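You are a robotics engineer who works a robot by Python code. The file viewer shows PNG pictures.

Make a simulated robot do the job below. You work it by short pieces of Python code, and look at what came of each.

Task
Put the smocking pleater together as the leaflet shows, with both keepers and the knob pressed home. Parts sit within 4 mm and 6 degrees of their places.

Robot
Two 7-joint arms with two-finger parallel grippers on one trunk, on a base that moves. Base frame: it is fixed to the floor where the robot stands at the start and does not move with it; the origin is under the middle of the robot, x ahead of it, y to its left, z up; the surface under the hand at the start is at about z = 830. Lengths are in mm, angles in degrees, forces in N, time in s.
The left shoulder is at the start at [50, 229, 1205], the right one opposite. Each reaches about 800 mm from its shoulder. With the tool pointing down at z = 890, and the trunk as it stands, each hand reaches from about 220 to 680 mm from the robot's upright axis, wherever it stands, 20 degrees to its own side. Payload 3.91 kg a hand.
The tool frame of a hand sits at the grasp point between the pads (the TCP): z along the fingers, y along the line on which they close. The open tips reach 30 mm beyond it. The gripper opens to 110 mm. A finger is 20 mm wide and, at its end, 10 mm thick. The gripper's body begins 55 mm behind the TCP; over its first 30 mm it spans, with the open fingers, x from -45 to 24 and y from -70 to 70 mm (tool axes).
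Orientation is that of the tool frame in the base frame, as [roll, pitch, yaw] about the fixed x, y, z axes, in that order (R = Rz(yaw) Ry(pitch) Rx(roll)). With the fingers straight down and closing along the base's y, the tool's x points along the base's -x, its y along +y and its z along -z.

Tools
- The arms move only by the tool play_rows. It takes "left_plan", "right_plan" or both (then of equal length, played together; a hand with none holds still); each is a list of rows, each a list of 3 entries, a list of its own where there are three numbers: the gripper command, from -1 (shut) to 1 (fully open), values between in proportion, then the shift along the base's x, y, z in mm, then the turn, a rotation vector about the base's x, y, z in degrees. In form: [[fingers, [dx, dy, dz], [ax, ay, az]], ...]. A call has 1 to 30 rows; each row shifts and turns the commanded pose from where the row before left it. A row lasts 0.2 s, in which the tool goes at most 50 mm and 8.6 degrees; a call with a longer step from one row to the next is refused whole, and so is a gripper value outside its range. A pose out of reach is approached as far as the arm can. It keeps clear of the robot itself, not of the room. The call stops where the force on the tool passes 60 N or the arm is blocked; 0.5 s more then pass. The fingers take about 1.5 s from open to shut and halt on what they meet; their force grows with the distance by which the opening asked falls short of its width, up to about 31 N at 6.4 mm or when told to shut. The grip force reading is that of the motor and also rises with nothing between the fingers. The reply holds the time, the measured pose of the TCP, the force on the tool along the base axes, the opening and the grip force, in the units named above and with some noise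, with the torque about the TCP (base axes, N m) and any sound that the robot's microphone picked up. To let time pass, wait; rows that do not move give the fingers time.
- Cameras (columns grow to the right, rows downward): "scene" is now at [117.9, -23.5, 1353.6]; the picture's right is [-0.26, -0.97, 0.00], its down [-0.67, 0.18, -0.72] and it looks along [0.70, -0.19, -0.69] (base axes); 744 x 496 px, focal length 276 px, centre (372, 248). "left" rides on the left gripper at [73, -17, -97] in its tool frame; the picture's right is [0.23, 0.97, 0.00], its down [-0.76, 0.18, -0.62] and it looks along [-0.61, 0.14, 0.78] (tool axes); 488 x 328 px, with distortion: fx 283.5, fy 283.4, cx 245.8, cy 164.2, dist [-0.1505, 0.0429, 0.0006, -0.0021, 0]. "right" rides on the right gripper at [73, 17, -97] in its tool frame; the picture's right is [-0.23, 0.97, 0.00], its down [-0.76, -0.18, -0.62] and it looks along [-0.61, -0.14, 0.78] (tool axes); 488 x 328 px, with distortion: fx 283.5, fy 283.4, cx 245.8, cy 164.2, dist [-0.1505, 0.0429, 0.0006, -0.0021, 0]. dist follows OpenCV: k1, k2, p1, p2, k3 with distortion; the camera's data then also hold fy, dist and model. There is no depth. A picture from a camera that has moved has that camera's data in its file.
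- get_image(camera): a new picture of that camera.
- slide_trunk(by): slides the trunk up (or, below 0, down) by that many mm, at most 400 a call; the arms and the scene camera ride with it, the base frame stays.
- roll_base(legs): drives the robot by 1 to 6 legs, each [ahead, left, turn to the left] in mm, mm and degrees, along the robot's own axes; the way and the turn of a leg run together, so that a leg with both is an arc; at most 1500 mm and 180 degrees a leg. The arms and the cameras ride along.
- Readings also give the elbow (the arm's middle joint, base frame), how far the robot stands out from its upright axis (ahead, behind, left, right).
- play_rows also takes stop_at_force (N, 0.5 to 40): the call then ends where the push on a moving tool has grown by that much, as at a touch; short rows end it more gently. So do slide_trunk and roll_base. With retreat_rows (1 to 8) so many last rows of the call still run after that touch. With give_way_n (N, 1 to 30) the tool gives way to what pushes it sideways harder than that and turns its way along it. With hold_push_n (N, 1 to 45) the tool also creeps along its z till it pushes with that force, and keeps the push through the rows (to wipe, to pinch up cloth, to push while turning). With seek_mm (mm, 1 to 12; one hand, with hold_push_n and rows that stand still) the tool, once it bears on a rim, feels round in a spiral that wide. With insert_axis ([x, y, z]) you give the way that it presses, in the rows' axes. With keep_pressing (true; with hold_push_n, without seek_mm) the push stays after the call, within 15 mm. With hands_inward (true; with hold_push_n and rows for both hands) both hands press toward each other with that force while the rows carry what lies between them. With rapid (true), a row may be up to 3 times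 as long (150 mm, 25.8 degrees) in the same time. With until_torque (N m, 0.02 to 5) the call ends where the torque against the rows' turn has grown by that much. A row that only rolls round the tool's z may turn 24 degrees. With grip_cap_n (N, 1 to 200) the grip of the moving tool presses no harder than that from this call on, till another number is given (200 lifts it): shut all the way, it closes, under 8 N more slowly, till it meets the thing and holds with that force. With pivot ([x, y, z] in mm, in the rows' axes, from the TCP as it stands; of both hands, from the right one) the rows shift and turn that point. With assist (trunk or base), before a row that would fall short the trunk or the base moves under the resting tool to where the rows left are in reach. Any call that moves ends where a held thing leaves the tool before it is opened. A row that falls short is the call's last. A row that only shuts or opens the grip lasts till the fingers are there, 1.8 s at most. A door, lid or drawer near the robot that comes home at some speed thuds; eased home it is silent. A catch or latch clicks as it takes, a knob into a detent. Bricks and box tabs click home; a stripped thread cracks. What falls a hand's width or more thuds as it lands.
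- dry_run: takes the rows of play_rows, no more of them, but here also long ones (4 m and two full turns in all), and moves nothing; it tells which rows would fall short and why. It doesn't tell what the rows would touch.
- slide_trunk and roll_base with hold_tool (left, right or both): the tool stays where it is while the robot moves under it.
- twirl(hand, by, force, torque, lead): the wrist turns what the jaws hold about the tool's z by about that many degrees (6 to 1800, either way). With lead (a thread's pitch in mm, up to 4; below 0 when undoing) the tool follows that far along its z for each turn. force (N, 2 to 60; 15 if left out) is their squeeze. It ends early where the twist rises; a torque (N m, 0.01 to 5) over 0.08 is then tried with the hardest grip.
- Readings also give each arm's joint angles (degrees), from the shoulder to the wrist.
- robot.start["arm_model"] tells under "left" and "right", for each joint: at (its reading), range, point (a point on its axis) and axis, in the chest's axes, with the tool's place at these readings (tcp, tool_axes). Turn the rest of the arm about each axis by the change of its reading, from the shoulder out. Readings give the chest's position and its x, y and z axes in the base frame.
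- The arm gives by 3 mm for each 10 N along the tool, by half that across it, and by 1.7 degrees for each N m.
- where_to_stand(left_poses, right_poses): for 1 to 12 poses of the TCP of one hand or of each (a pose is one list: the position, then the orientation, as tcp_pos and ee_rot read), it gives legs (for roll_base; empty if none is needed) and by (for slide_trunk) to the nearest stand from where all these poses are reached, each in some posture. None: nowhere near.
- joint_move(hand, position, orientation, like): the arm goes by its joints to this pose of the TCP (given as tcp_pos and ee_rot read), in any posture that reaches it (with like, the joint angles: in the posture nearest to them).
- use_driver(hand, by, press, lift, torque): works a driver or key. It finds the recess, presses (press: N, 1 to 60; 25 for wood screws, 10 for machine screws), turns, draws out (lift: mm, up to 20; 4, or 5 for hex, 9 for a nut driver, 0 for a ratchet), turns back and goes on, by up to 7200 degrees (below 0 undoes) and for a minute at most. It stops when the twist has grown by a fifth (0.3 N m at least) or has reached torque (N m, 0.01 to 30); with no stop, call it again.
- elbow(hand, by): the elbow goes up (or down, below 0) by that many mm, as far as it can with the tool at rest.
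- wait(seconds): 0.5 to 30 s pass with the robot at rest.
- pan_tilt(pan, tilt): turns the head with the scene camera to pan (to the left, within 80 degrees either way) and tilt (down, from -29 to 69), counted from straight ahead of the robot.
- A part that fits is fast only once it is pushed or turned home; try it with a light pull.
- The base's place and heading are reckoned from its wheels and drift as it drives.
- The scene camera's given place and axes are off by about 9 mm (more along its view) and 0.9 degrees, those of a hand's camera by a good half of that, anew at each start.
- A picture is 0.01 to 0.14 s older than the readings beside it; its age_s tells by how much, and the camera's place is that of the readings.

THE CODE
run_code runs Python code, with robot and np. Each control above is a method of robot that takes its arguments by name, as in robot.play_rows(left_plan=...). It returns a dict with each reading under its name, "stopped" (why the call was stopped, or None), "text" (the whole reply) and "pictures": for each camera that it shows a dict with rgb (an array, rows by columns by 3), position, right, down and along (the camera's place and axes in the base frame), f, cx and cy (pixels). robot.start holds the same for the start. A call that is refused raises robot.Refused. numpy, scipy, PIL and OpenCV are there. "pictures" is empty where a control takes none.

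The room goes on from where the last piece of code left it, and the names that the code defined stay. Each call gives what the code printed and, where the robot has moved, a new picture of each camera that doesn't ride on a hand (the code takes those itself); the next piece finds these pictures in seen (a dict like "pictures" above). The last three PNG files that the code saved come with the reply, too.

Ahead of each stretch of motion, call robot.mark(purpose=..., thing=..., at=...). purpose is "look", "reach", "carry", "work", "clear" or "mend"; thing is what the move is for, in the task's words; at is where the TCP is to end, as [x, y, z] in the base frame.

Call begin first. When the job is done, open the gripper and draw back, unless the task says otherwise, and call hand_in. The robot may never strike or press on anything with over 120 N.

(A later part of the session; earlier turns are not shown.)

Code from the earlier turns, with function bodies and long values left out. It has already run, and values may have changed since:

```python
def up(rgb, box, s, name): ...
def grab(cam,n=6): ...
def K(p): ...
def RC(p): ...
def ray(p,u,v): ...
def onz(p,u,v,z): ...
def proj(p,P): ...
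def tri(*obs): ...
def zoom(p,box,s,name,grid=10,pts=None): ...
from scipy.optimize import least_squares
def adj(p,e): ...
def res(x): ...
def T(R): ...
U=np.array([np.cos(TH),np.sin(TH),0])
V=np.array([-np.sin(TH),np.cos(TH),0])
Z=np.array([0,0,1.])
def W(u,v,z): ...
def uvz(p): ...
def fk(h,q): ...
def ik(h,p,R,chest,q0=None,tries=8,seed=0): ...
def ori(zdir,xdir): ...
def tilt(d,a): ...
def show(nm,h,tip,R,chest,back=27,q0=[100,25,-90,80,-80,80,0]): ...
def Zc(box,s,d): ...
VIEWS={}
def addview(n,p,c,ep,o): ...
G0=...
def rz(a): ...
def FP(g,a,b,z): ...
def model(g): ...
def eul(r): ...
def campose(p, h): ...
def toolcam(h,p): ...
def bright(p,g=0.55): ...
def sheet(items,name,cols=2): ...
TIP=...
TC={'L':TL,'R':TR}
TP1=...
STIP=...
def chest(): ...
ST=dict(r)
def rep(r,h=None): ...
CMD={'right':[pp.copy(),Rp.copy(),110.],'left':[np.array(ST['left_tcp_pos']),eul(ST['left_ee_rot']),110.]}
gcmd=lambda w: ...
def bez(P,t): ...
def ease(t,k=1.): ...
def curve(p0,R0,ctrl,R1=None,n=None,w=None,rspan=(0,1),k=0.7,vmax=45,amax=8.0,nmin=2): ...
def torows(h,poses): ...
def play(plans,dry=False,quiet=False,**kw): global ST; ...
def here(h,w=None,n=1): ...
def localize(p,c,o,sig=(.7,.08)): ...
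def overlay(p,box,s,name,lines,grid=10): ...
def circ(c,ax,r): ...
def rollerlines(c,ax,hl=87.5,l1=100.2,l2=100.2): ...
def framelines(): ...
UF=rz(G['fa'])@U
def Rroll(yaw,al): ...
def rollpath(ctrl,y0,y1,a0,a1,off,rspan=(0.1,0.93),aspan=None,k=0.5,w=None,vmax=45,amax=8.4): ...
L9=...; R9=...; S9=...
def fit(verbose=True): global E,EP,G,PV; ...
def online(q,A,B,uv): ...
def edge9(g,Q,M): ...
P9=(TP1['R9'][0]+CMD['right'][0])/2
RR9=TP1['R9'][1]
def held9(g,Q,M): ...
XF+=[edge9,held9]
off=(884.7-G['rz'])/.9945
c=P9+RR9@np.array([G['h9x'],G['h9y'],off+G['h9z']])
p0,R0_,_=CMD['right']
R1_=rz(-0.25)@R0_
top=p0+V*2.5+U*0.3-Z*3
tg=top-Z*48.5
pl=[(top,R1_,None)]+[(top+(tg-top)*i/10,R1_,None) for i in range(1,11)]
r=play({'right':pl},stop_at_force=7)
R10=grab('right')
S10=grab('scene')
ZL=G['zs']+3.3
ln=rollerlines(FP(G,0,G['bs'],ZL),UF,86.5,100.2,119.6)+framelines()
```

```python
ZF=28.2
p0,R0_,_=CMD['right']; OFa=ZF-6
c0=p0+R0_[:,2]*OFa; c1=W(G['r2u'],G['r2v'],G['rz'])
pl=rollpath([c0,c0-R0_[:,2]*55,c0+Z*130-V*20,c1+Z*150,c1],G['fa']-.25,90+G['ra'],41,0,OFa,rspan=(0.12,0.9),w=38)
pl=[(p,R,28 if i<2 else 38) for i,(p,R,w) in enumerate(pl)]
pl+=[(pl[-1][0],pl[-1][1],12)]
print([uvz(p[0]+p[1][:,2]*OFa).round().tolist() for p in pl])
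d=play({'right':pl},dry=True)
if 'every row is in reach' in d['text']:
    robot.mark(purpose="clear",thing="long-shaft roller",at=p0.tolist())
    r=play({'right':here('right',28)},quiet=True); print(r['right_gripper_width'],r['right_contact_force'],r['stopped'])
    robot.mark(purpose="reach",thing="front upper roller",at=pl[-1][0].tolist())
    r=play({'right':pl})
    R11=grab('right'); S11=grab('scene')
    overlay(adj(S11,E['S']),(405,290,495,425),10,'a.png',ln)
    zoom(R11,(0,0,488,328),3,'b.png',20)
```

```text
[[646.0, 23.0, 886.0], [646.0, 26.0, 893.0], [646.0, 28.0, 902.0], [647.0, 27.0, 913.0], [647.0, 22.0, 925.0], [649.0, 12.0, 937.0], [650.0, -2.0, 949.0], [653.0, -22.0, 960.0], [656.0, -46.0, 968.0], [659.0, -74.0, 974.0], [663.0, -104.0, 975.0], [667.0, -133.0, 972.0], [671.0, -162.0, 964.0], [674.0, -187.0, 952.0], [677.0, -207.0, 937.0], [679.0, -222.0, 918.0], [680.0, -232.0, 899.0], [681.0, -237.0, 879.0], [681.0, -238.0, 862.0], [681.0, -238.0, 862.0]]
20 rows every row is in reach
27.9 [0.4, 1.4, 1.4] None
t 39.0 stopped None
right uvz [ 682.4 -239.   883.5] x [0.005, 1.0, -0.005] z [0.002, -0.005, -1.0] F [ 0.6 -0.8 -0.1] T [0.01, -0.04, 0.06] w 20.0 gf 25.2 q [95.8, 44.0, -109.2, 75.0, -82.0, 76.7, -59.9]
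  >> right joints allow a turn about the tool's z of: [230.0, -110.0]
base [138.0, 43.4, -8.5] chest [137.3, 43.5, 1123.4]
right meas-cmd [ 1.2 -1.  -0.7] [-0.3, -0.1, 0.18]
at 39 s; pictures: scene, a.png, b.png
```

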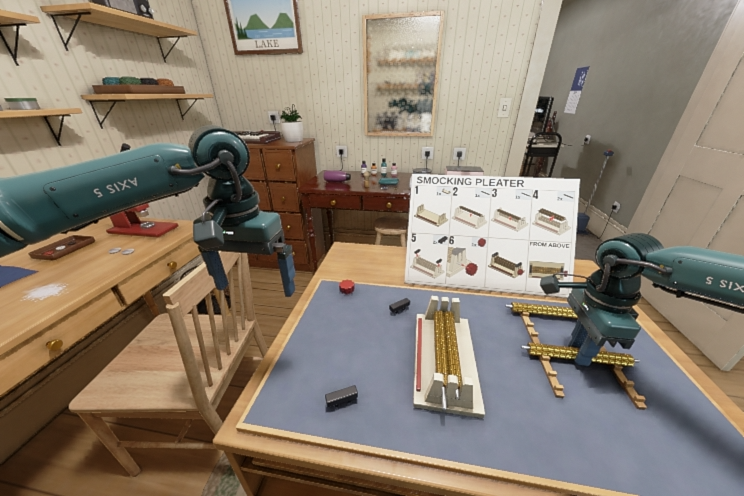

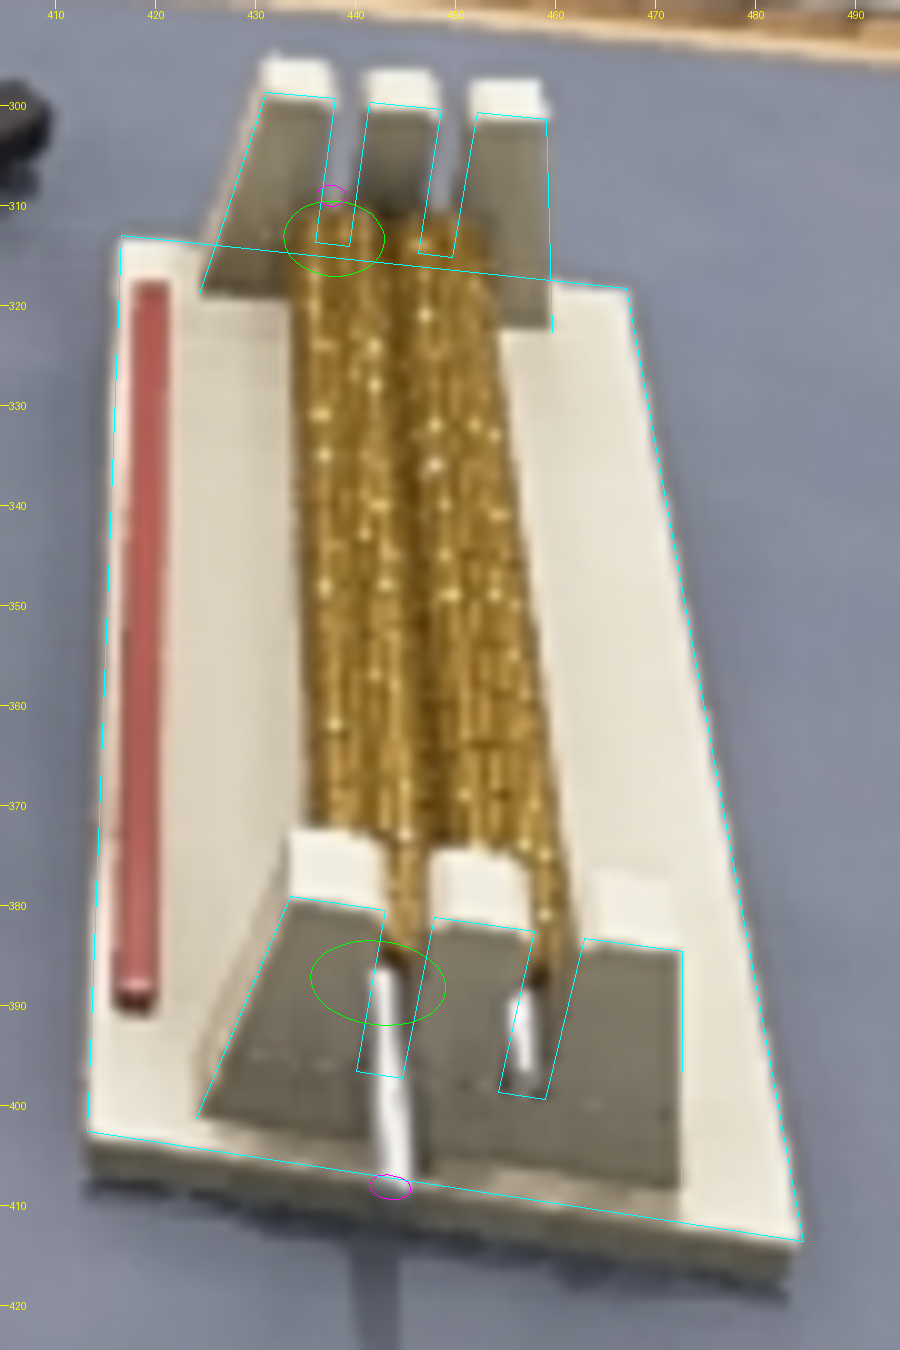

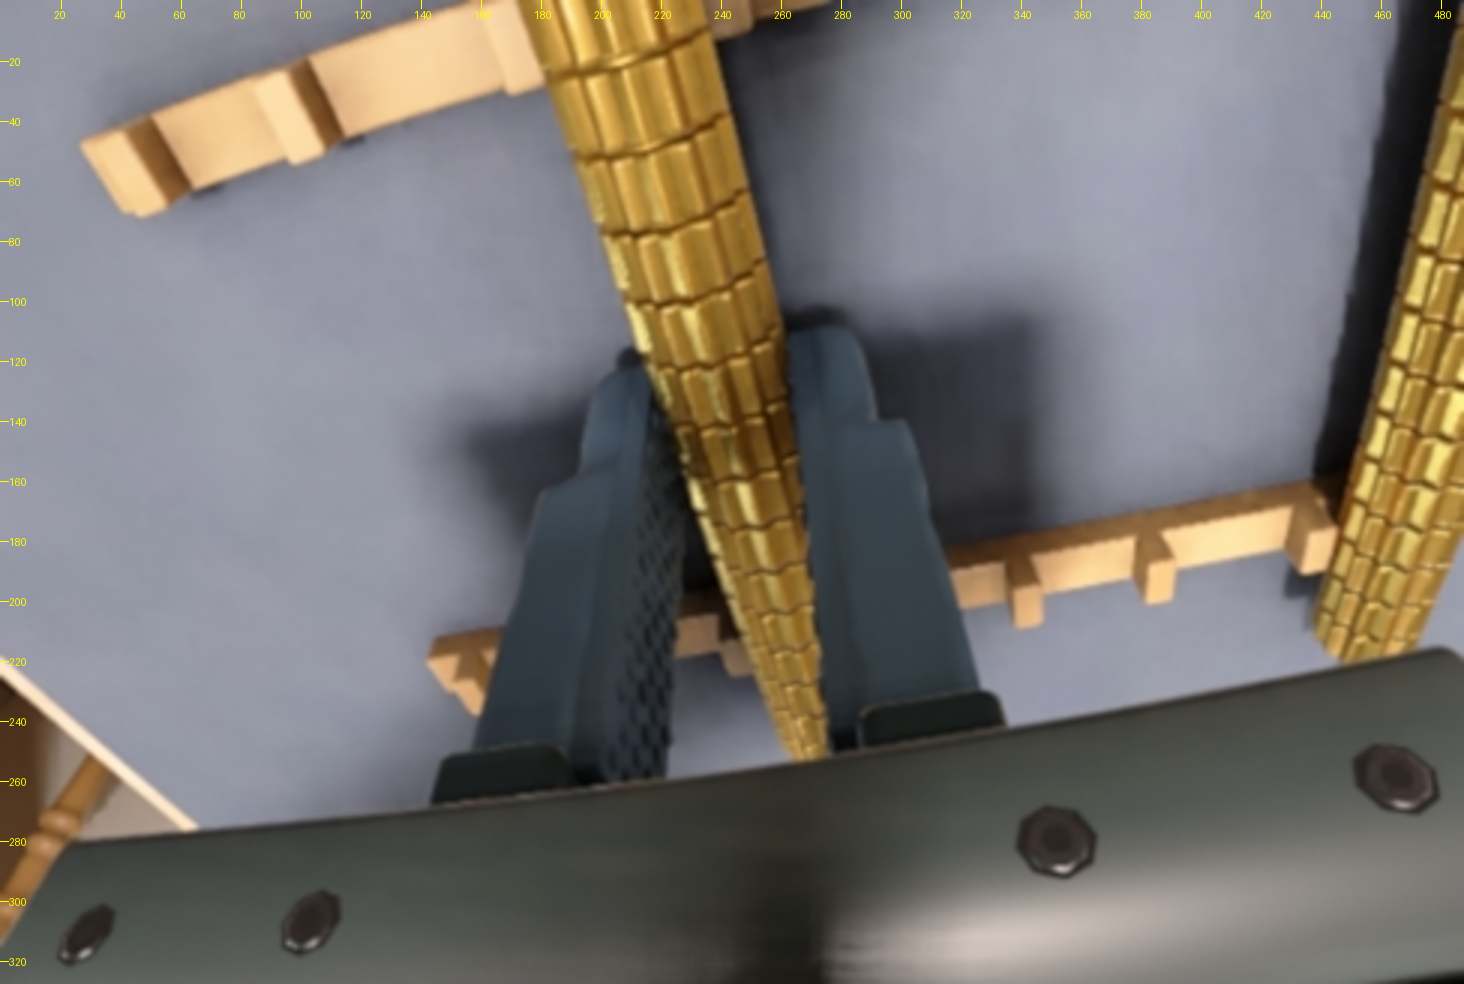

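```python
UF=rz(G['fa'])@U; VF=rz(G['fa'])@V
c0=CMD['right'][0]+CMD['right'][1][:,2]*OFa; c1=FP(G,0.3,G['bs'],G['zt']+14)
pl=rollpath([c0,c0+Z*125,c1+Z*50-V*40,c1],90+G['ra'],180+G['fa'],0,0,OFa)
d=play({'right':pl},dry=True)
ZU=ZL+21
if 'every row is in reach' in d['text']:
    robot.mark(purpose="carry",thing="front upper roller",at=FP(G,0,G['bs'],ZU+OFa).tolist())
    r=play({'right':pl})
    R12=grab('right'); S12=grab('scene')
    ln=rollerlines(c1,UF,86.5)+framelines()
    overlay(adj(S12,E['S']),(415,345,490,420),14,'a.png',ln)
    overlay(adj(R12,E['R']),(150,100,400,270),5,'b.png',ln,10)
```

```text
17 rows every row is in reach
t 42.8 stopped None
right uvz [645.9  17.8 950.9] x [-1.0, 0.007, 0.002] z [-0.002, 0.002, -1.0] F [-0.2 -0.  -4.8] T [0.01, -0.01, 0.0] w 20.0 gf 25.7 q [99.3, 16.4, -100.7, 77.9, -79.5, 84.0, -119.2]
  >> right joints allow a turn about the tool's z of: [310.0, -50.0]
base [138.0, 43.4, -8.5] chest [137.7, 43.5, 1123.4]
right meas-cmd [ 0.1 -0.4 -0.2] [0.1, 0.1, -0.18]
at 43 s; pictures: scene, a.png, b.png
```

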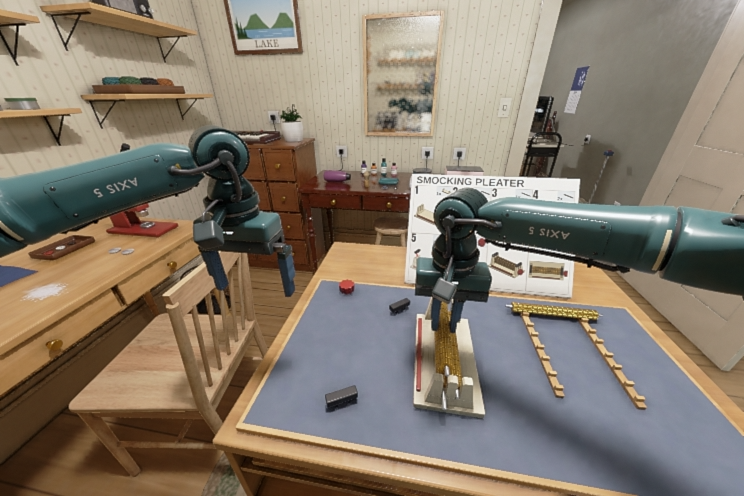

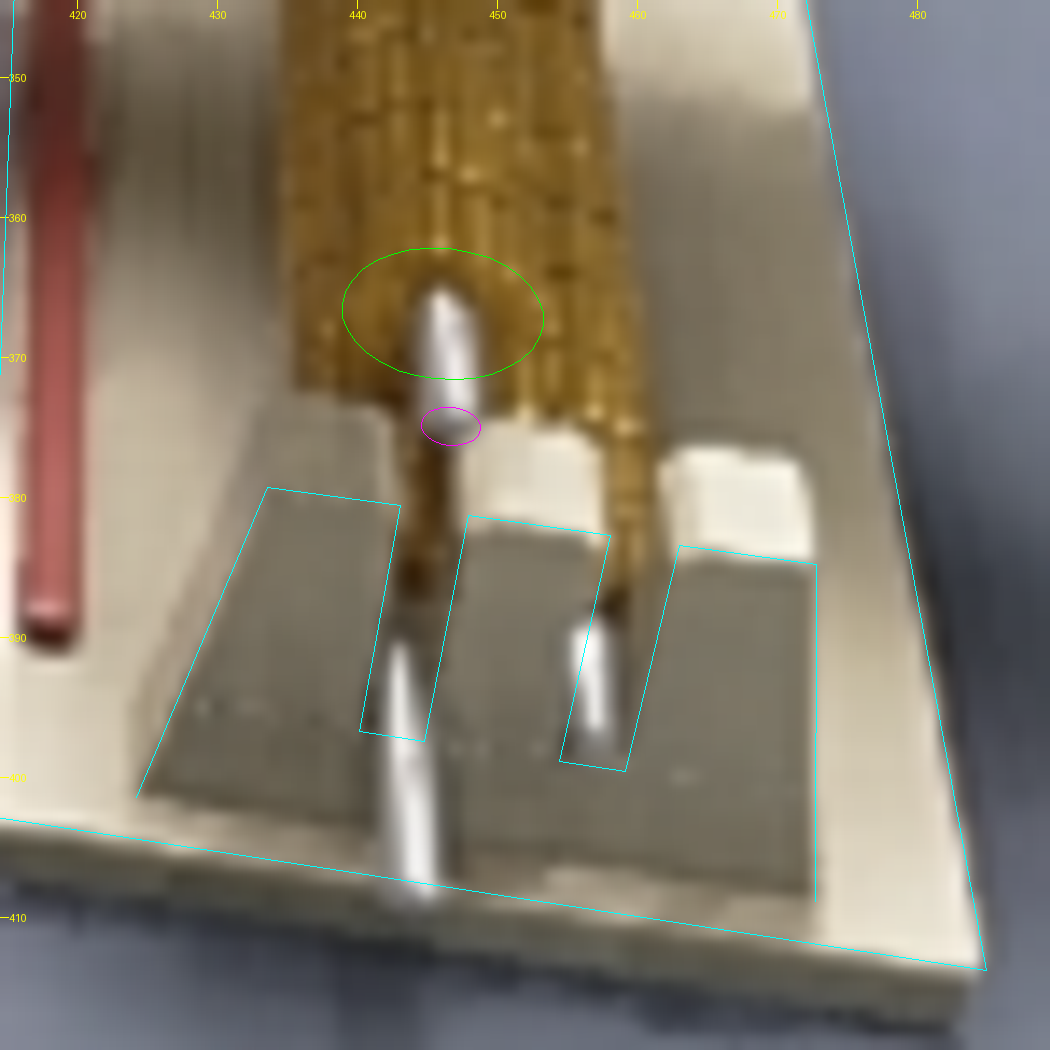

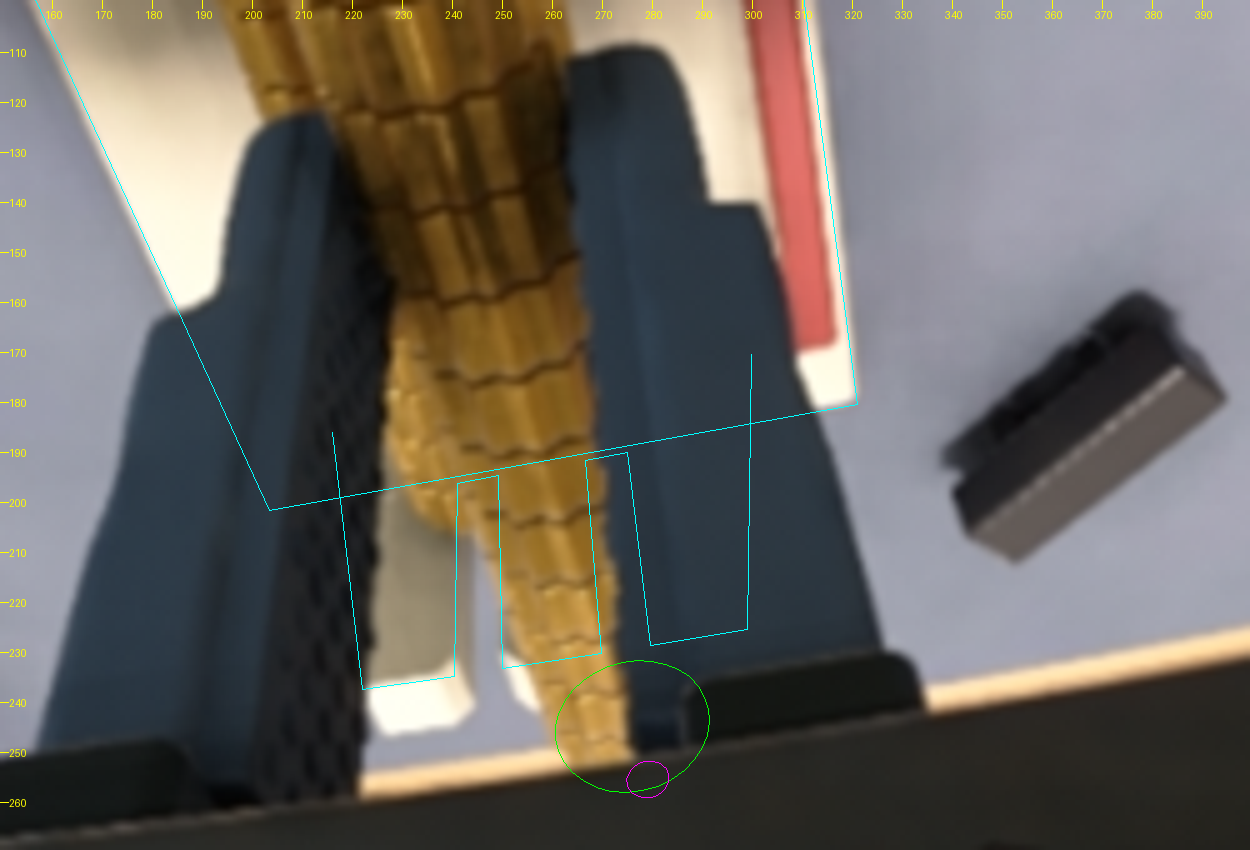

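```python
p0,R0_,_=CMD['right']; tg=FP(G,0.3,G['bs'],ZU+OFa-3)
pl=[(p0+(tg-p0)*i/7,R0_,None) for i in range(1,8)]
r=play({'right':pl},stop_at_force=6)
if r['stopped']: CMD['right'][0]=np.array([*tg[:2],r['right_tcp_pos'][2]]); CMD['right'][1]=R0_
R13=grab('right'); S13=grab('scene')
ln=rollerlines(FP(G,0,G['bs'],ZU),UF,86.5)+framelines()
overlay(adj(S13,E['S']),(415,345,490,420),14,'a.png',ln)
zoom(R13,(0,0,488,328),2,'b.png',20)
print('axis z',r['right_tcp_pos'][2]-OFa,'expected',ZU)
```

```text
t 44.5 stopped None
right uvz [644.8  17.7 921.9] x [-1.0, 0.005, 0.002] z [-0.002, 0.002, -1.0] F [-0.2 -0.4  2. ] T [-0.07, 0.03, -0.04] w 20.0 gf 25.1 q [96.5, 16.4, -102.0, 77.9, -81.6, 81.4, -119.0]
  >> right joints allow a turn about the tool's z of: [310.0, -50.0]
base [138.0, 43.4, -8.5] chest [137.1, 43.6, 1123.6]
right meas-cmd [-1.  -0.5  3. ] [0.1, 0.1, -0.08]
axis z 899.6999999999999 expected 899.6715443838017
at 45 s; pictures: scene, a.png, b.png
```

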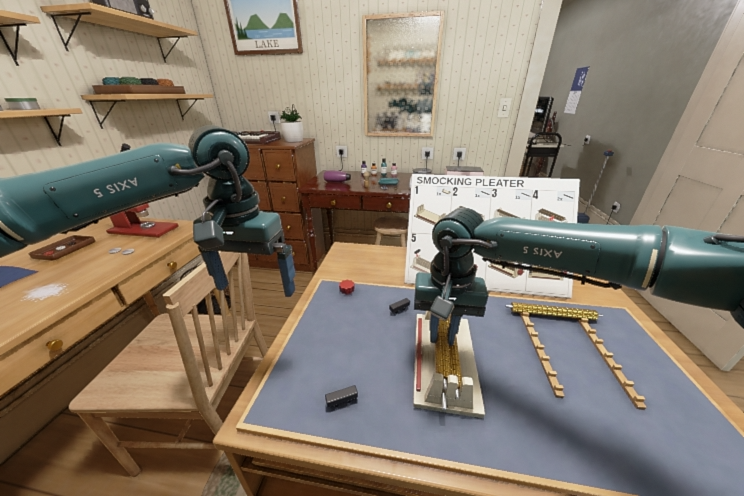

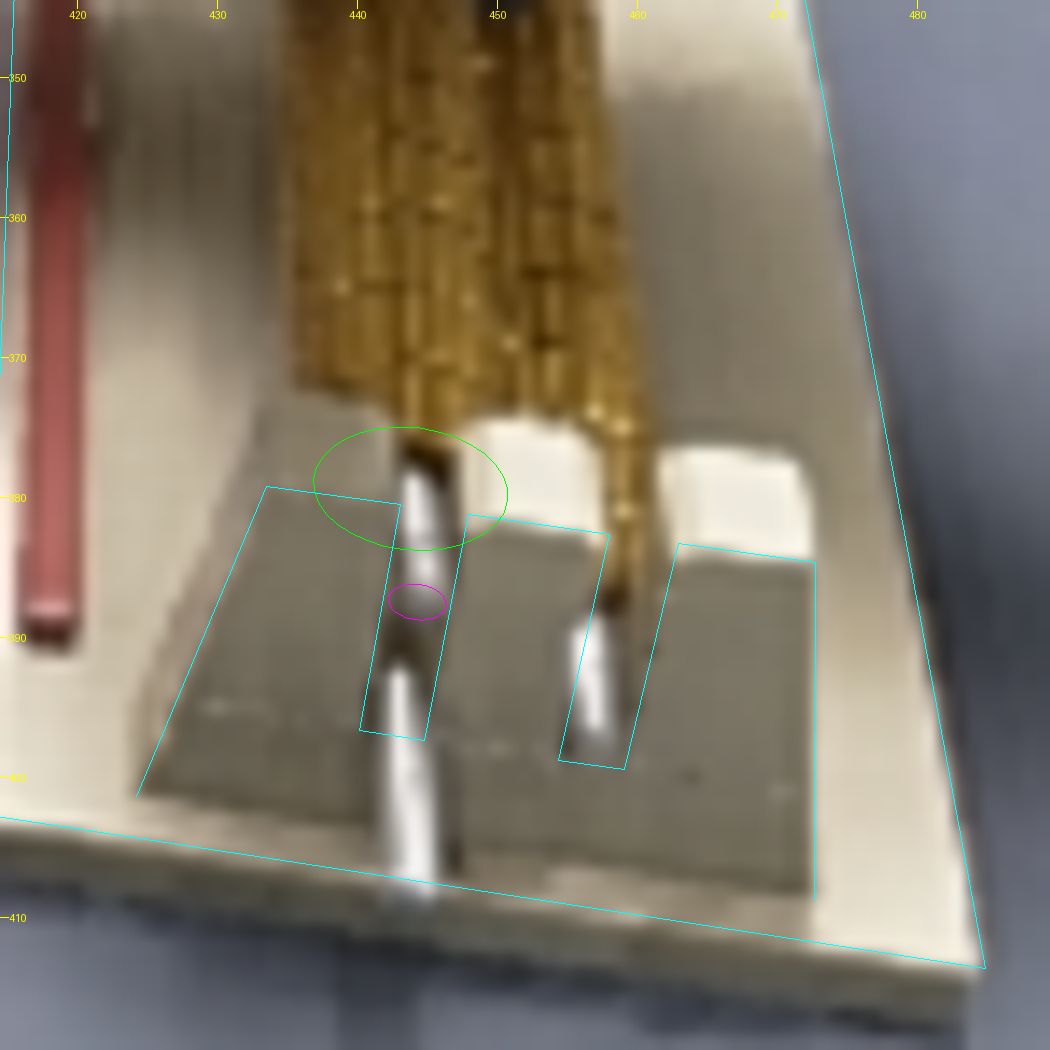

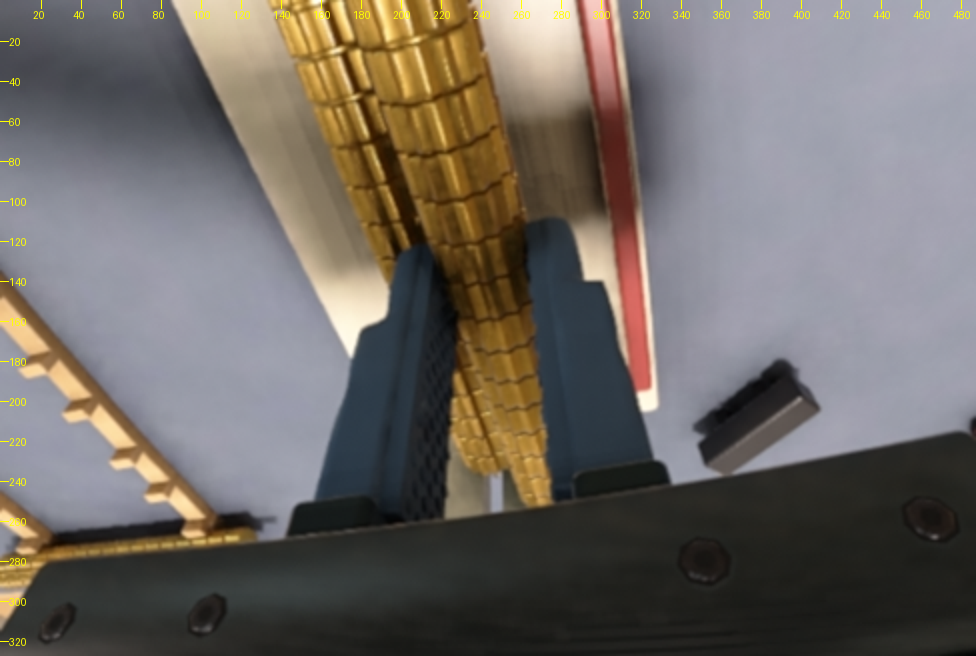

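```python
p0,R0_,_=CMD['right']; OFb=ZF-4.5
robot.mark(purpose="clear",thing="front upper roller",at=(p0+Z*2).tolist())
r=play({'right':[(p0+Z*2,R0_,36)]},quiet=True); print(r['right_gripper_width'],r['right_contact_force'],r['stopped'])
p0,R0_,_=CMD['right']
c0=p0+R0_[:,2]*OFb; c1=W(G['r4u'],G['r4v'],G['rz']); zt_=Rroll(90+G['ra'],15)[:,2]
pl=rollpath([c0,c0+Z*110,c1-zt_*135,c1],180+G['fa'],90+G['ra'],0,15,OFb,rspan=(0.1,0.88),w=36)
pl+=[(pl[-1][0],pl[-1][1],12)]
d=play({'right':pl},dry=True)
if 'every row is in reach' in d['text']:
    robot.mark(purpose="reach",thing="back upper roller",at=pl[-1][0].tolist())
    r=play({'right':pl})
    R14=grab('right'); S14=grab('scene')
    overlay(adj(S14,E['S']),(405,290,495,425),10,'a.png',ln)
    zoom(R14,(0,0,488,328),3,'b.png',20)
```

```text
35.9 [0.0, -0.7, 0.2] None
19 rows every row is in reach
t 50.0 stopped None
right uvz [ 794.7 -239.2  884.8] x [0.009, 1.0, 0.005] z [0.254, 0.003, -0.967] F [ 0.2  0.7 -1.6] T [0.03, 0.02, -0.01] w 19.7 gf 24.9 q [89.9, 31.0, -103.5, 48.4, -85.7, 65.8, -71.2]
  >> right joints allow a turn about the tool's z of: [240.0, -100.0]
base [138.0, 43.4, -8.5] chest [137.3, 42.9, 1123.3]
right meas-cmd [-0.9 -0.9 -0.1] [0.3, 0.3, -0.02]
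at 50 s; pictures: scene, a.png, b.png
```

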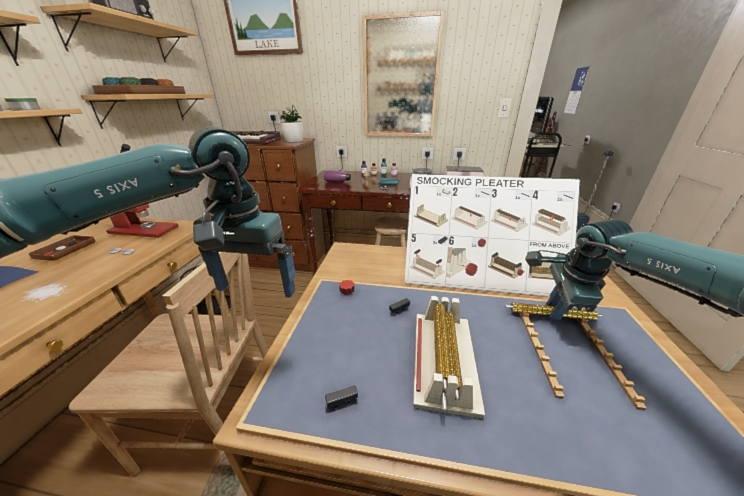

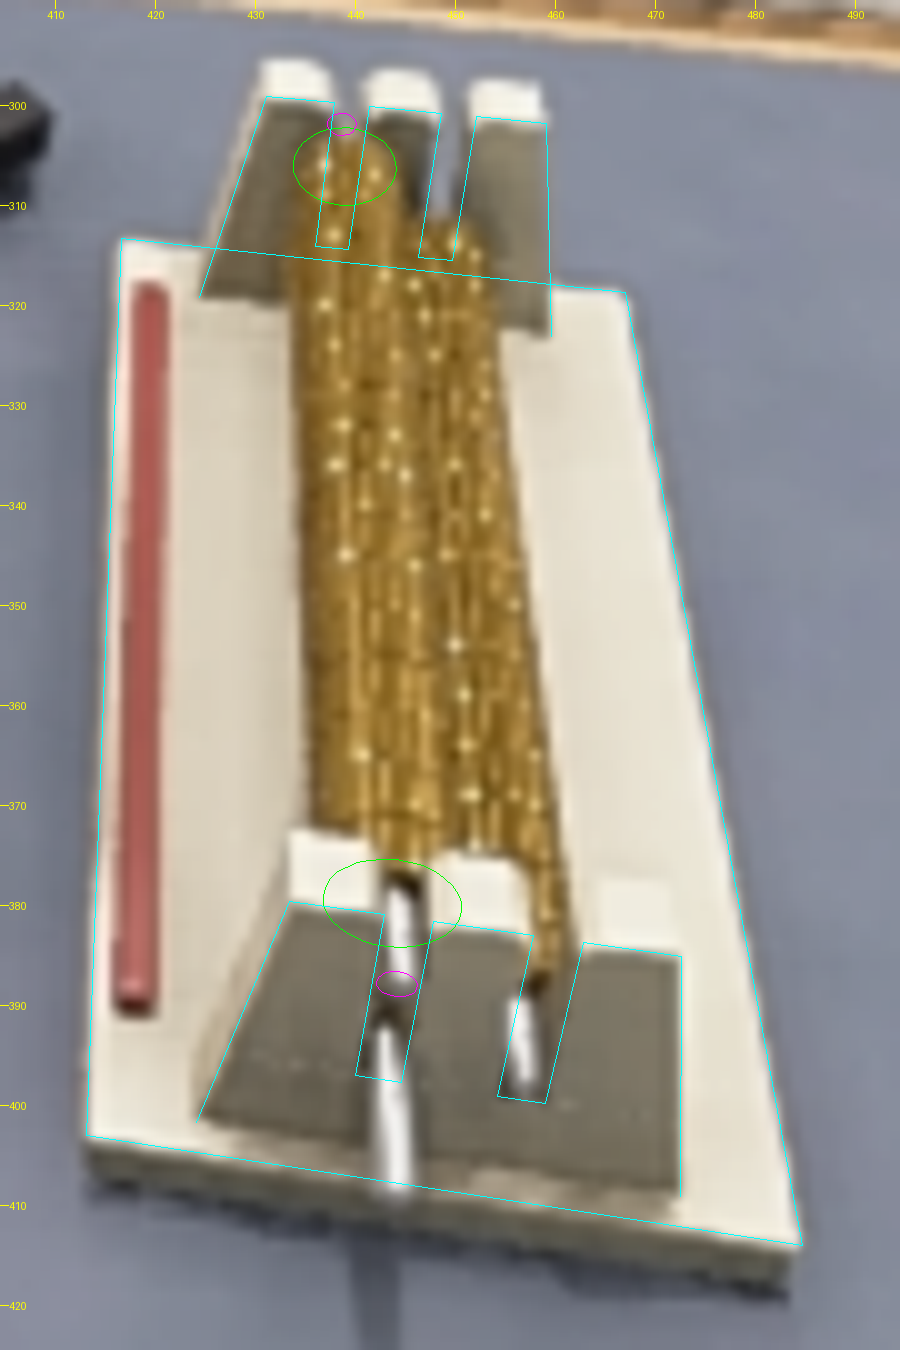

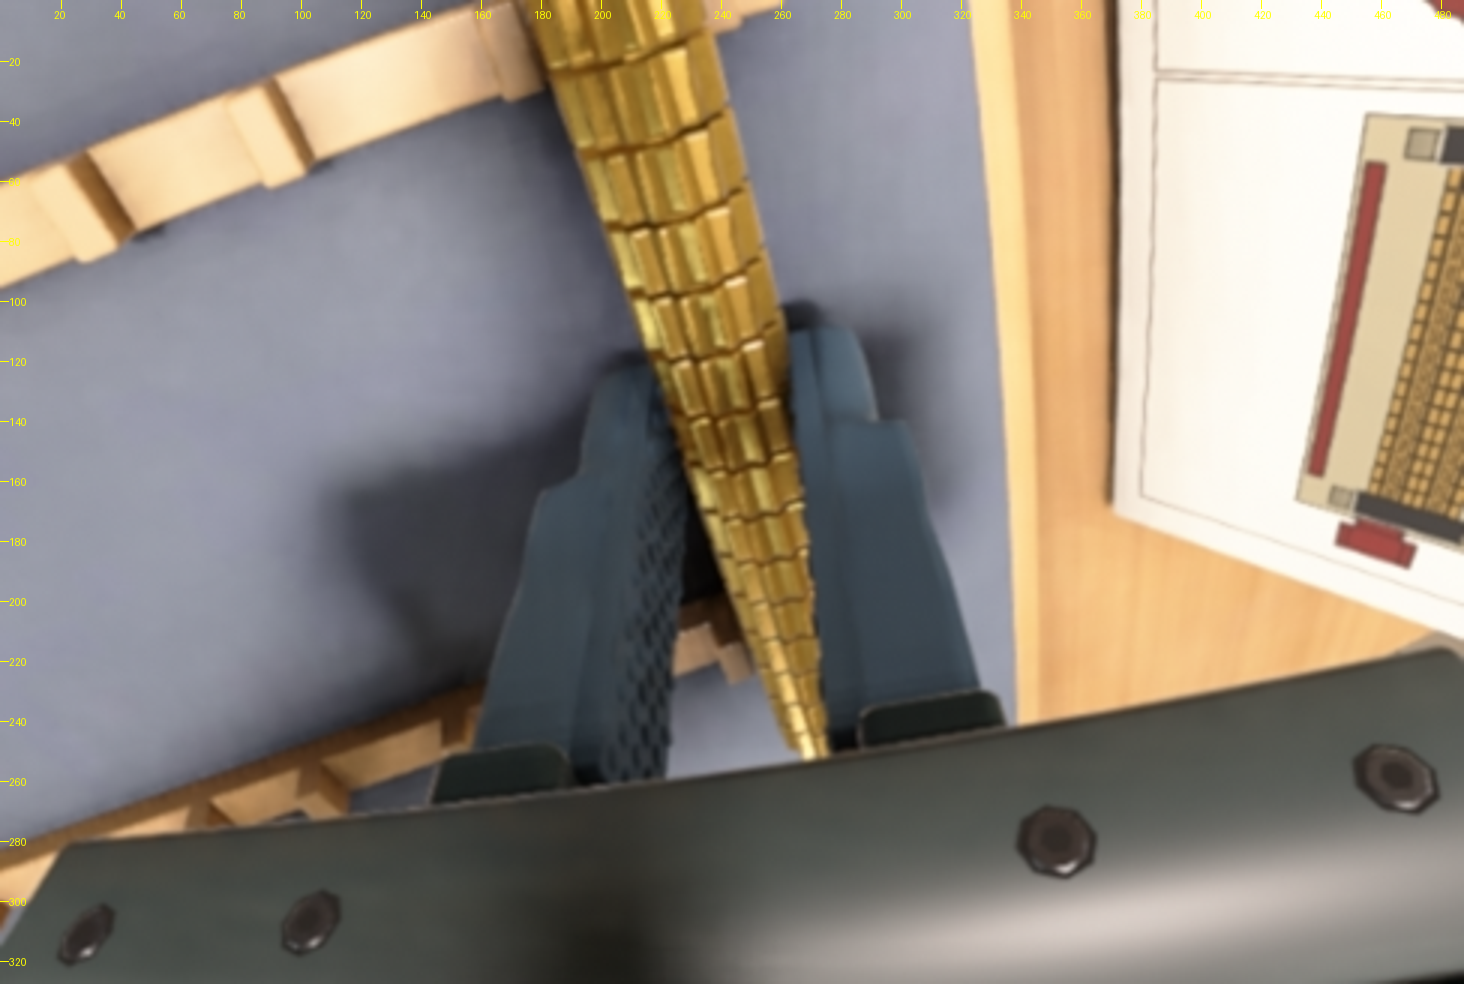

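```python
OF4=24.1
c0=CMD['right'][0]+CMD['right'][1][:,2]*OF4; c1=FP(G,0.3,-G['bs'],G['zt']+14)
pl=rollpath([c0,c0+Z*125-U*20,c1+Z*50-V*30,c1],90+G['ra'],180+G['fa'],15,44,OF4)
print([uvz(p[0]+p[1][:,2]*OF4).round().tolist() for p in pl])
d=play({'right':pl},dry=True)
zoom(R14,(420,25,488,200),7,'c.png')
if 'every row is in reach' in d['text']:
    robot.mark(purpose="carry",thing="back upper roller",at=(FP(G,0,-G['bs'],ZU)-pl[-1][1][:,2]*OF4).tolist())
    r=play({'right':pl})
    R15=grab('right'); S15=grab('scene')
    ln=rollerlines(c1,UF,86.5)+framelines()
    overlay(adj(S15,E['S']),(410,280,500,420),9,'a.png',ln)
    overlay(adj(R15,E['R']),(0,0,488,328),3,'b.png',ln,20)
```

```text
[[799.0, -238.0, 874.0], [795.0, -235.0, 888.0], [789.0, -229.0, 904.0], [780.0, -219.0, 919.0], [769.0, -206.0, 932.0], [755.0, -188.0, 944.0], [740.0, -167.0, 953.0], [724.0, -144.0, 959.0], [708.0, -120.0, 962.0], [693.0, -96.0, 963.0], [679.0, -73.0, 961.0], [668.0, -53.0, 957.0], [658.0, -36.0, 952.0], [652.0, -23.0, 946.0], [648.0, -13.0, 940.0], [646.0, -7.0, 934.0], [646.0, -3.0, 929.0]]
17 rows every row is in reach
t 54.0 stopped None
right uvz [644.3 -19.3 947.2] x [-1.0, 0.005, 0.002] z [0.002, 0.692, -0.722] F [-0.3  0.4 -4.5] T [-0.12, -0.03, 0.0] w 19.7 gf 24.5 q [83.5, 42.0, -87.5, 88.5, -60.8, 58.1, -143.4]
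  >> right joints allow a turn about the tool's z of: [350.0, -30.0]
base [138.0, 43.4, -8.5] chest [138.2, 43.9, 1121.9]
right meas-cmd [-1.3  0.8  1. ] [-0.2, 0.1, -0.08]
at 54 s; pictures: scene, c.png, a.png, b.png
```

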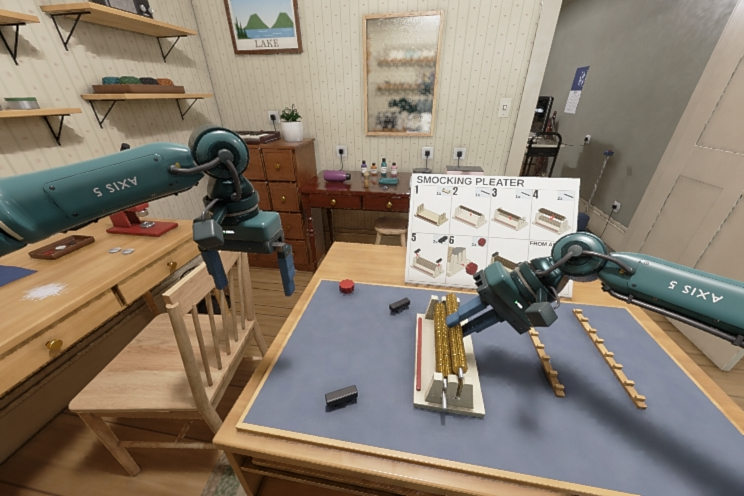

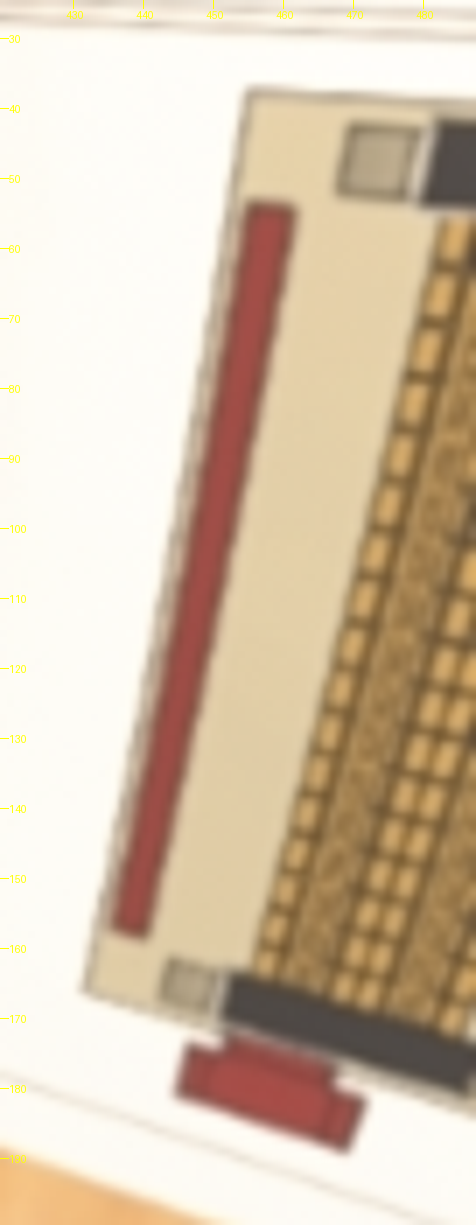

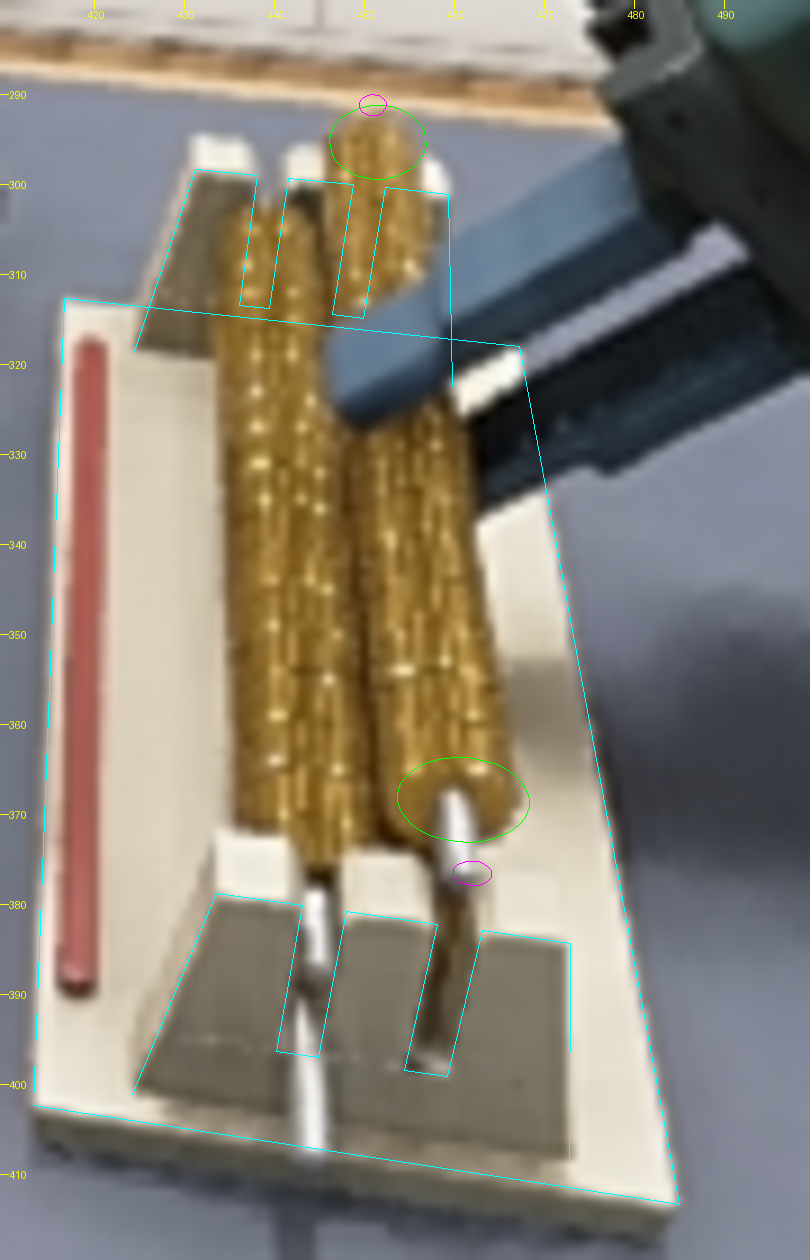

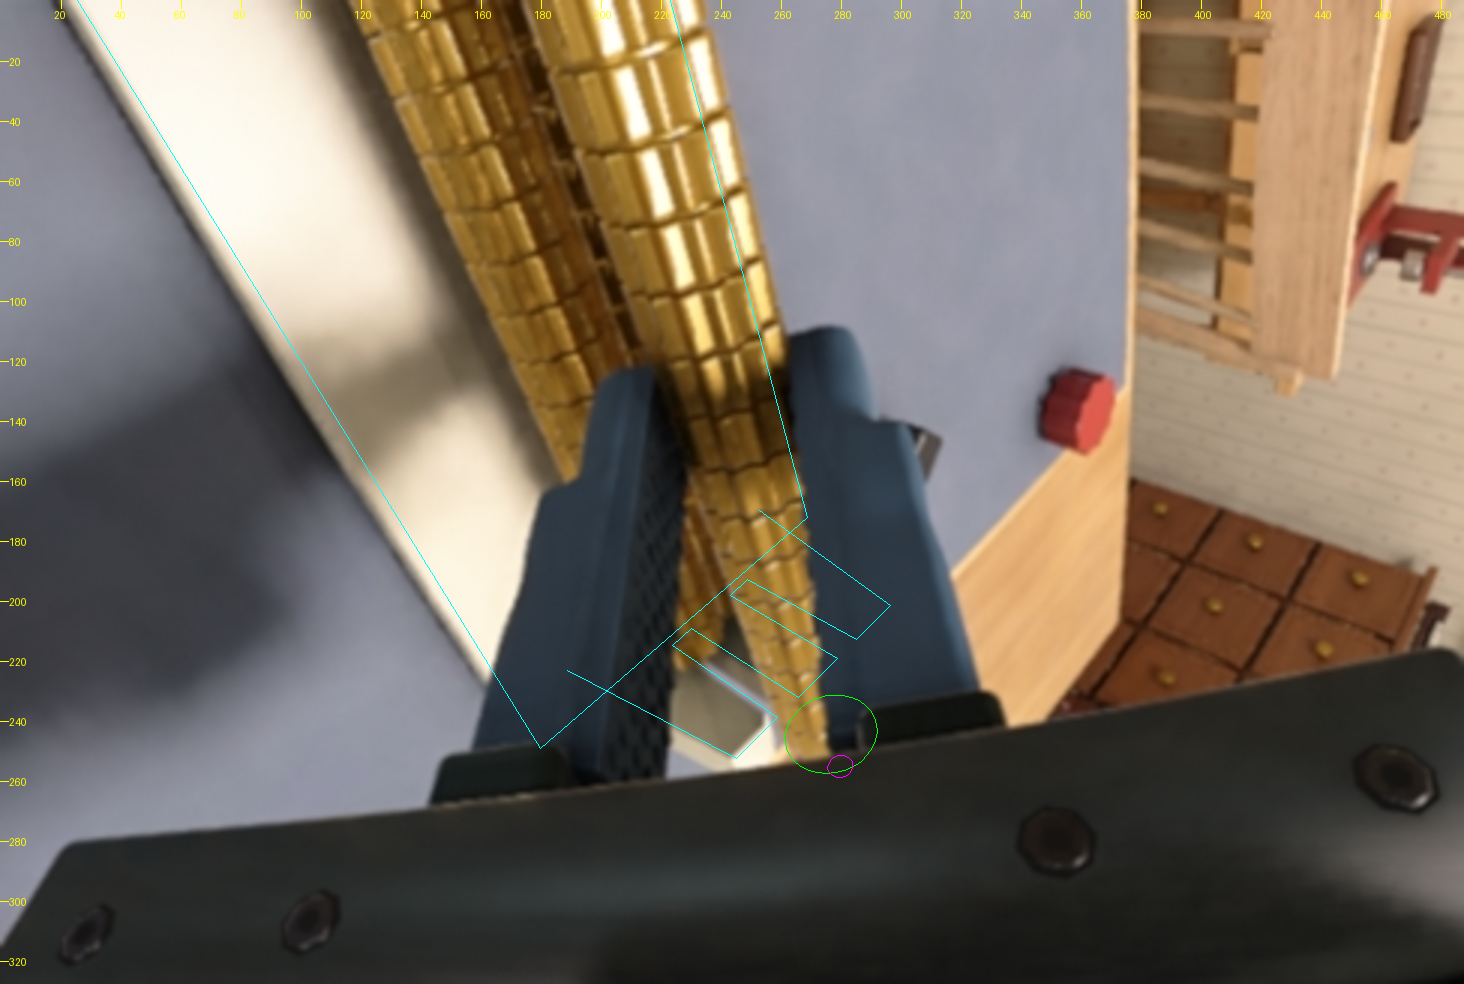

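```python
p0,R0_,_=CMD['right']
R1_=rz(0.2)@R0_; top=p0-V*1.4+U*0.3-Z*3; tg=top-Z*28.7
pl=[(top,R1_,None)]+[(top+(tg-top)*i/7,R1_,None) for i in range(1,8)]
r=play({'right':pl},stop_at_force=6)
if r['stopped']: CMD['right'][0]=np.array([*tg[:2],r['right_tcp_pos'][2]]); CMD['right'][1]=R1_
R16=grab('right'); S16=grab('scene')
ln=rollerlines(FP(G,0,-G['bs'],ZU),UF,86.5)+framelines()
overlay(adj(S16,E['S']),(410,280,500,420),9,'a.png',ln)
zoom(R16,(0,0,488,328),2,'b.png',20)
print('axis z',r['right_tcp_pos'][2]-OF4*np.cos(np.radians(44)),'expected',ZU)
sheet([(R15,(335,110,385,160),12),(R16,(355,105,415,165),10),(L9,(125,165,175,215),12),(S16,(330,270,365,305),17)],'c.png')
```

```text
t 55.9 stopped None
right uvz [645.  -22.  918.7] x [-1.0, 0.002, 0.003] z [-0.001, 0.695, -0.719] F [-0.3  0.2 -1.1] T [-0.02, 0.03, 0.03] w 19.7 gf 24.8 q [80.1, 41.6, -87.8, 87.1, -61.6, 56.1, -146.2]
  >> right joints allow a turn about the tool's z of: [360.0, -30.0]
base [138.0, 43.4, -8.5] chest [137.8, 43.9, 1122.0]
right meas-cmd [-0.9 -0.5  4.2] [0.0, 0.2, -0.08]
axis z 901.3639108118385 expected 899.6715443838017
at 56 s; pictures: scene, a.png, b.png, c.png
```

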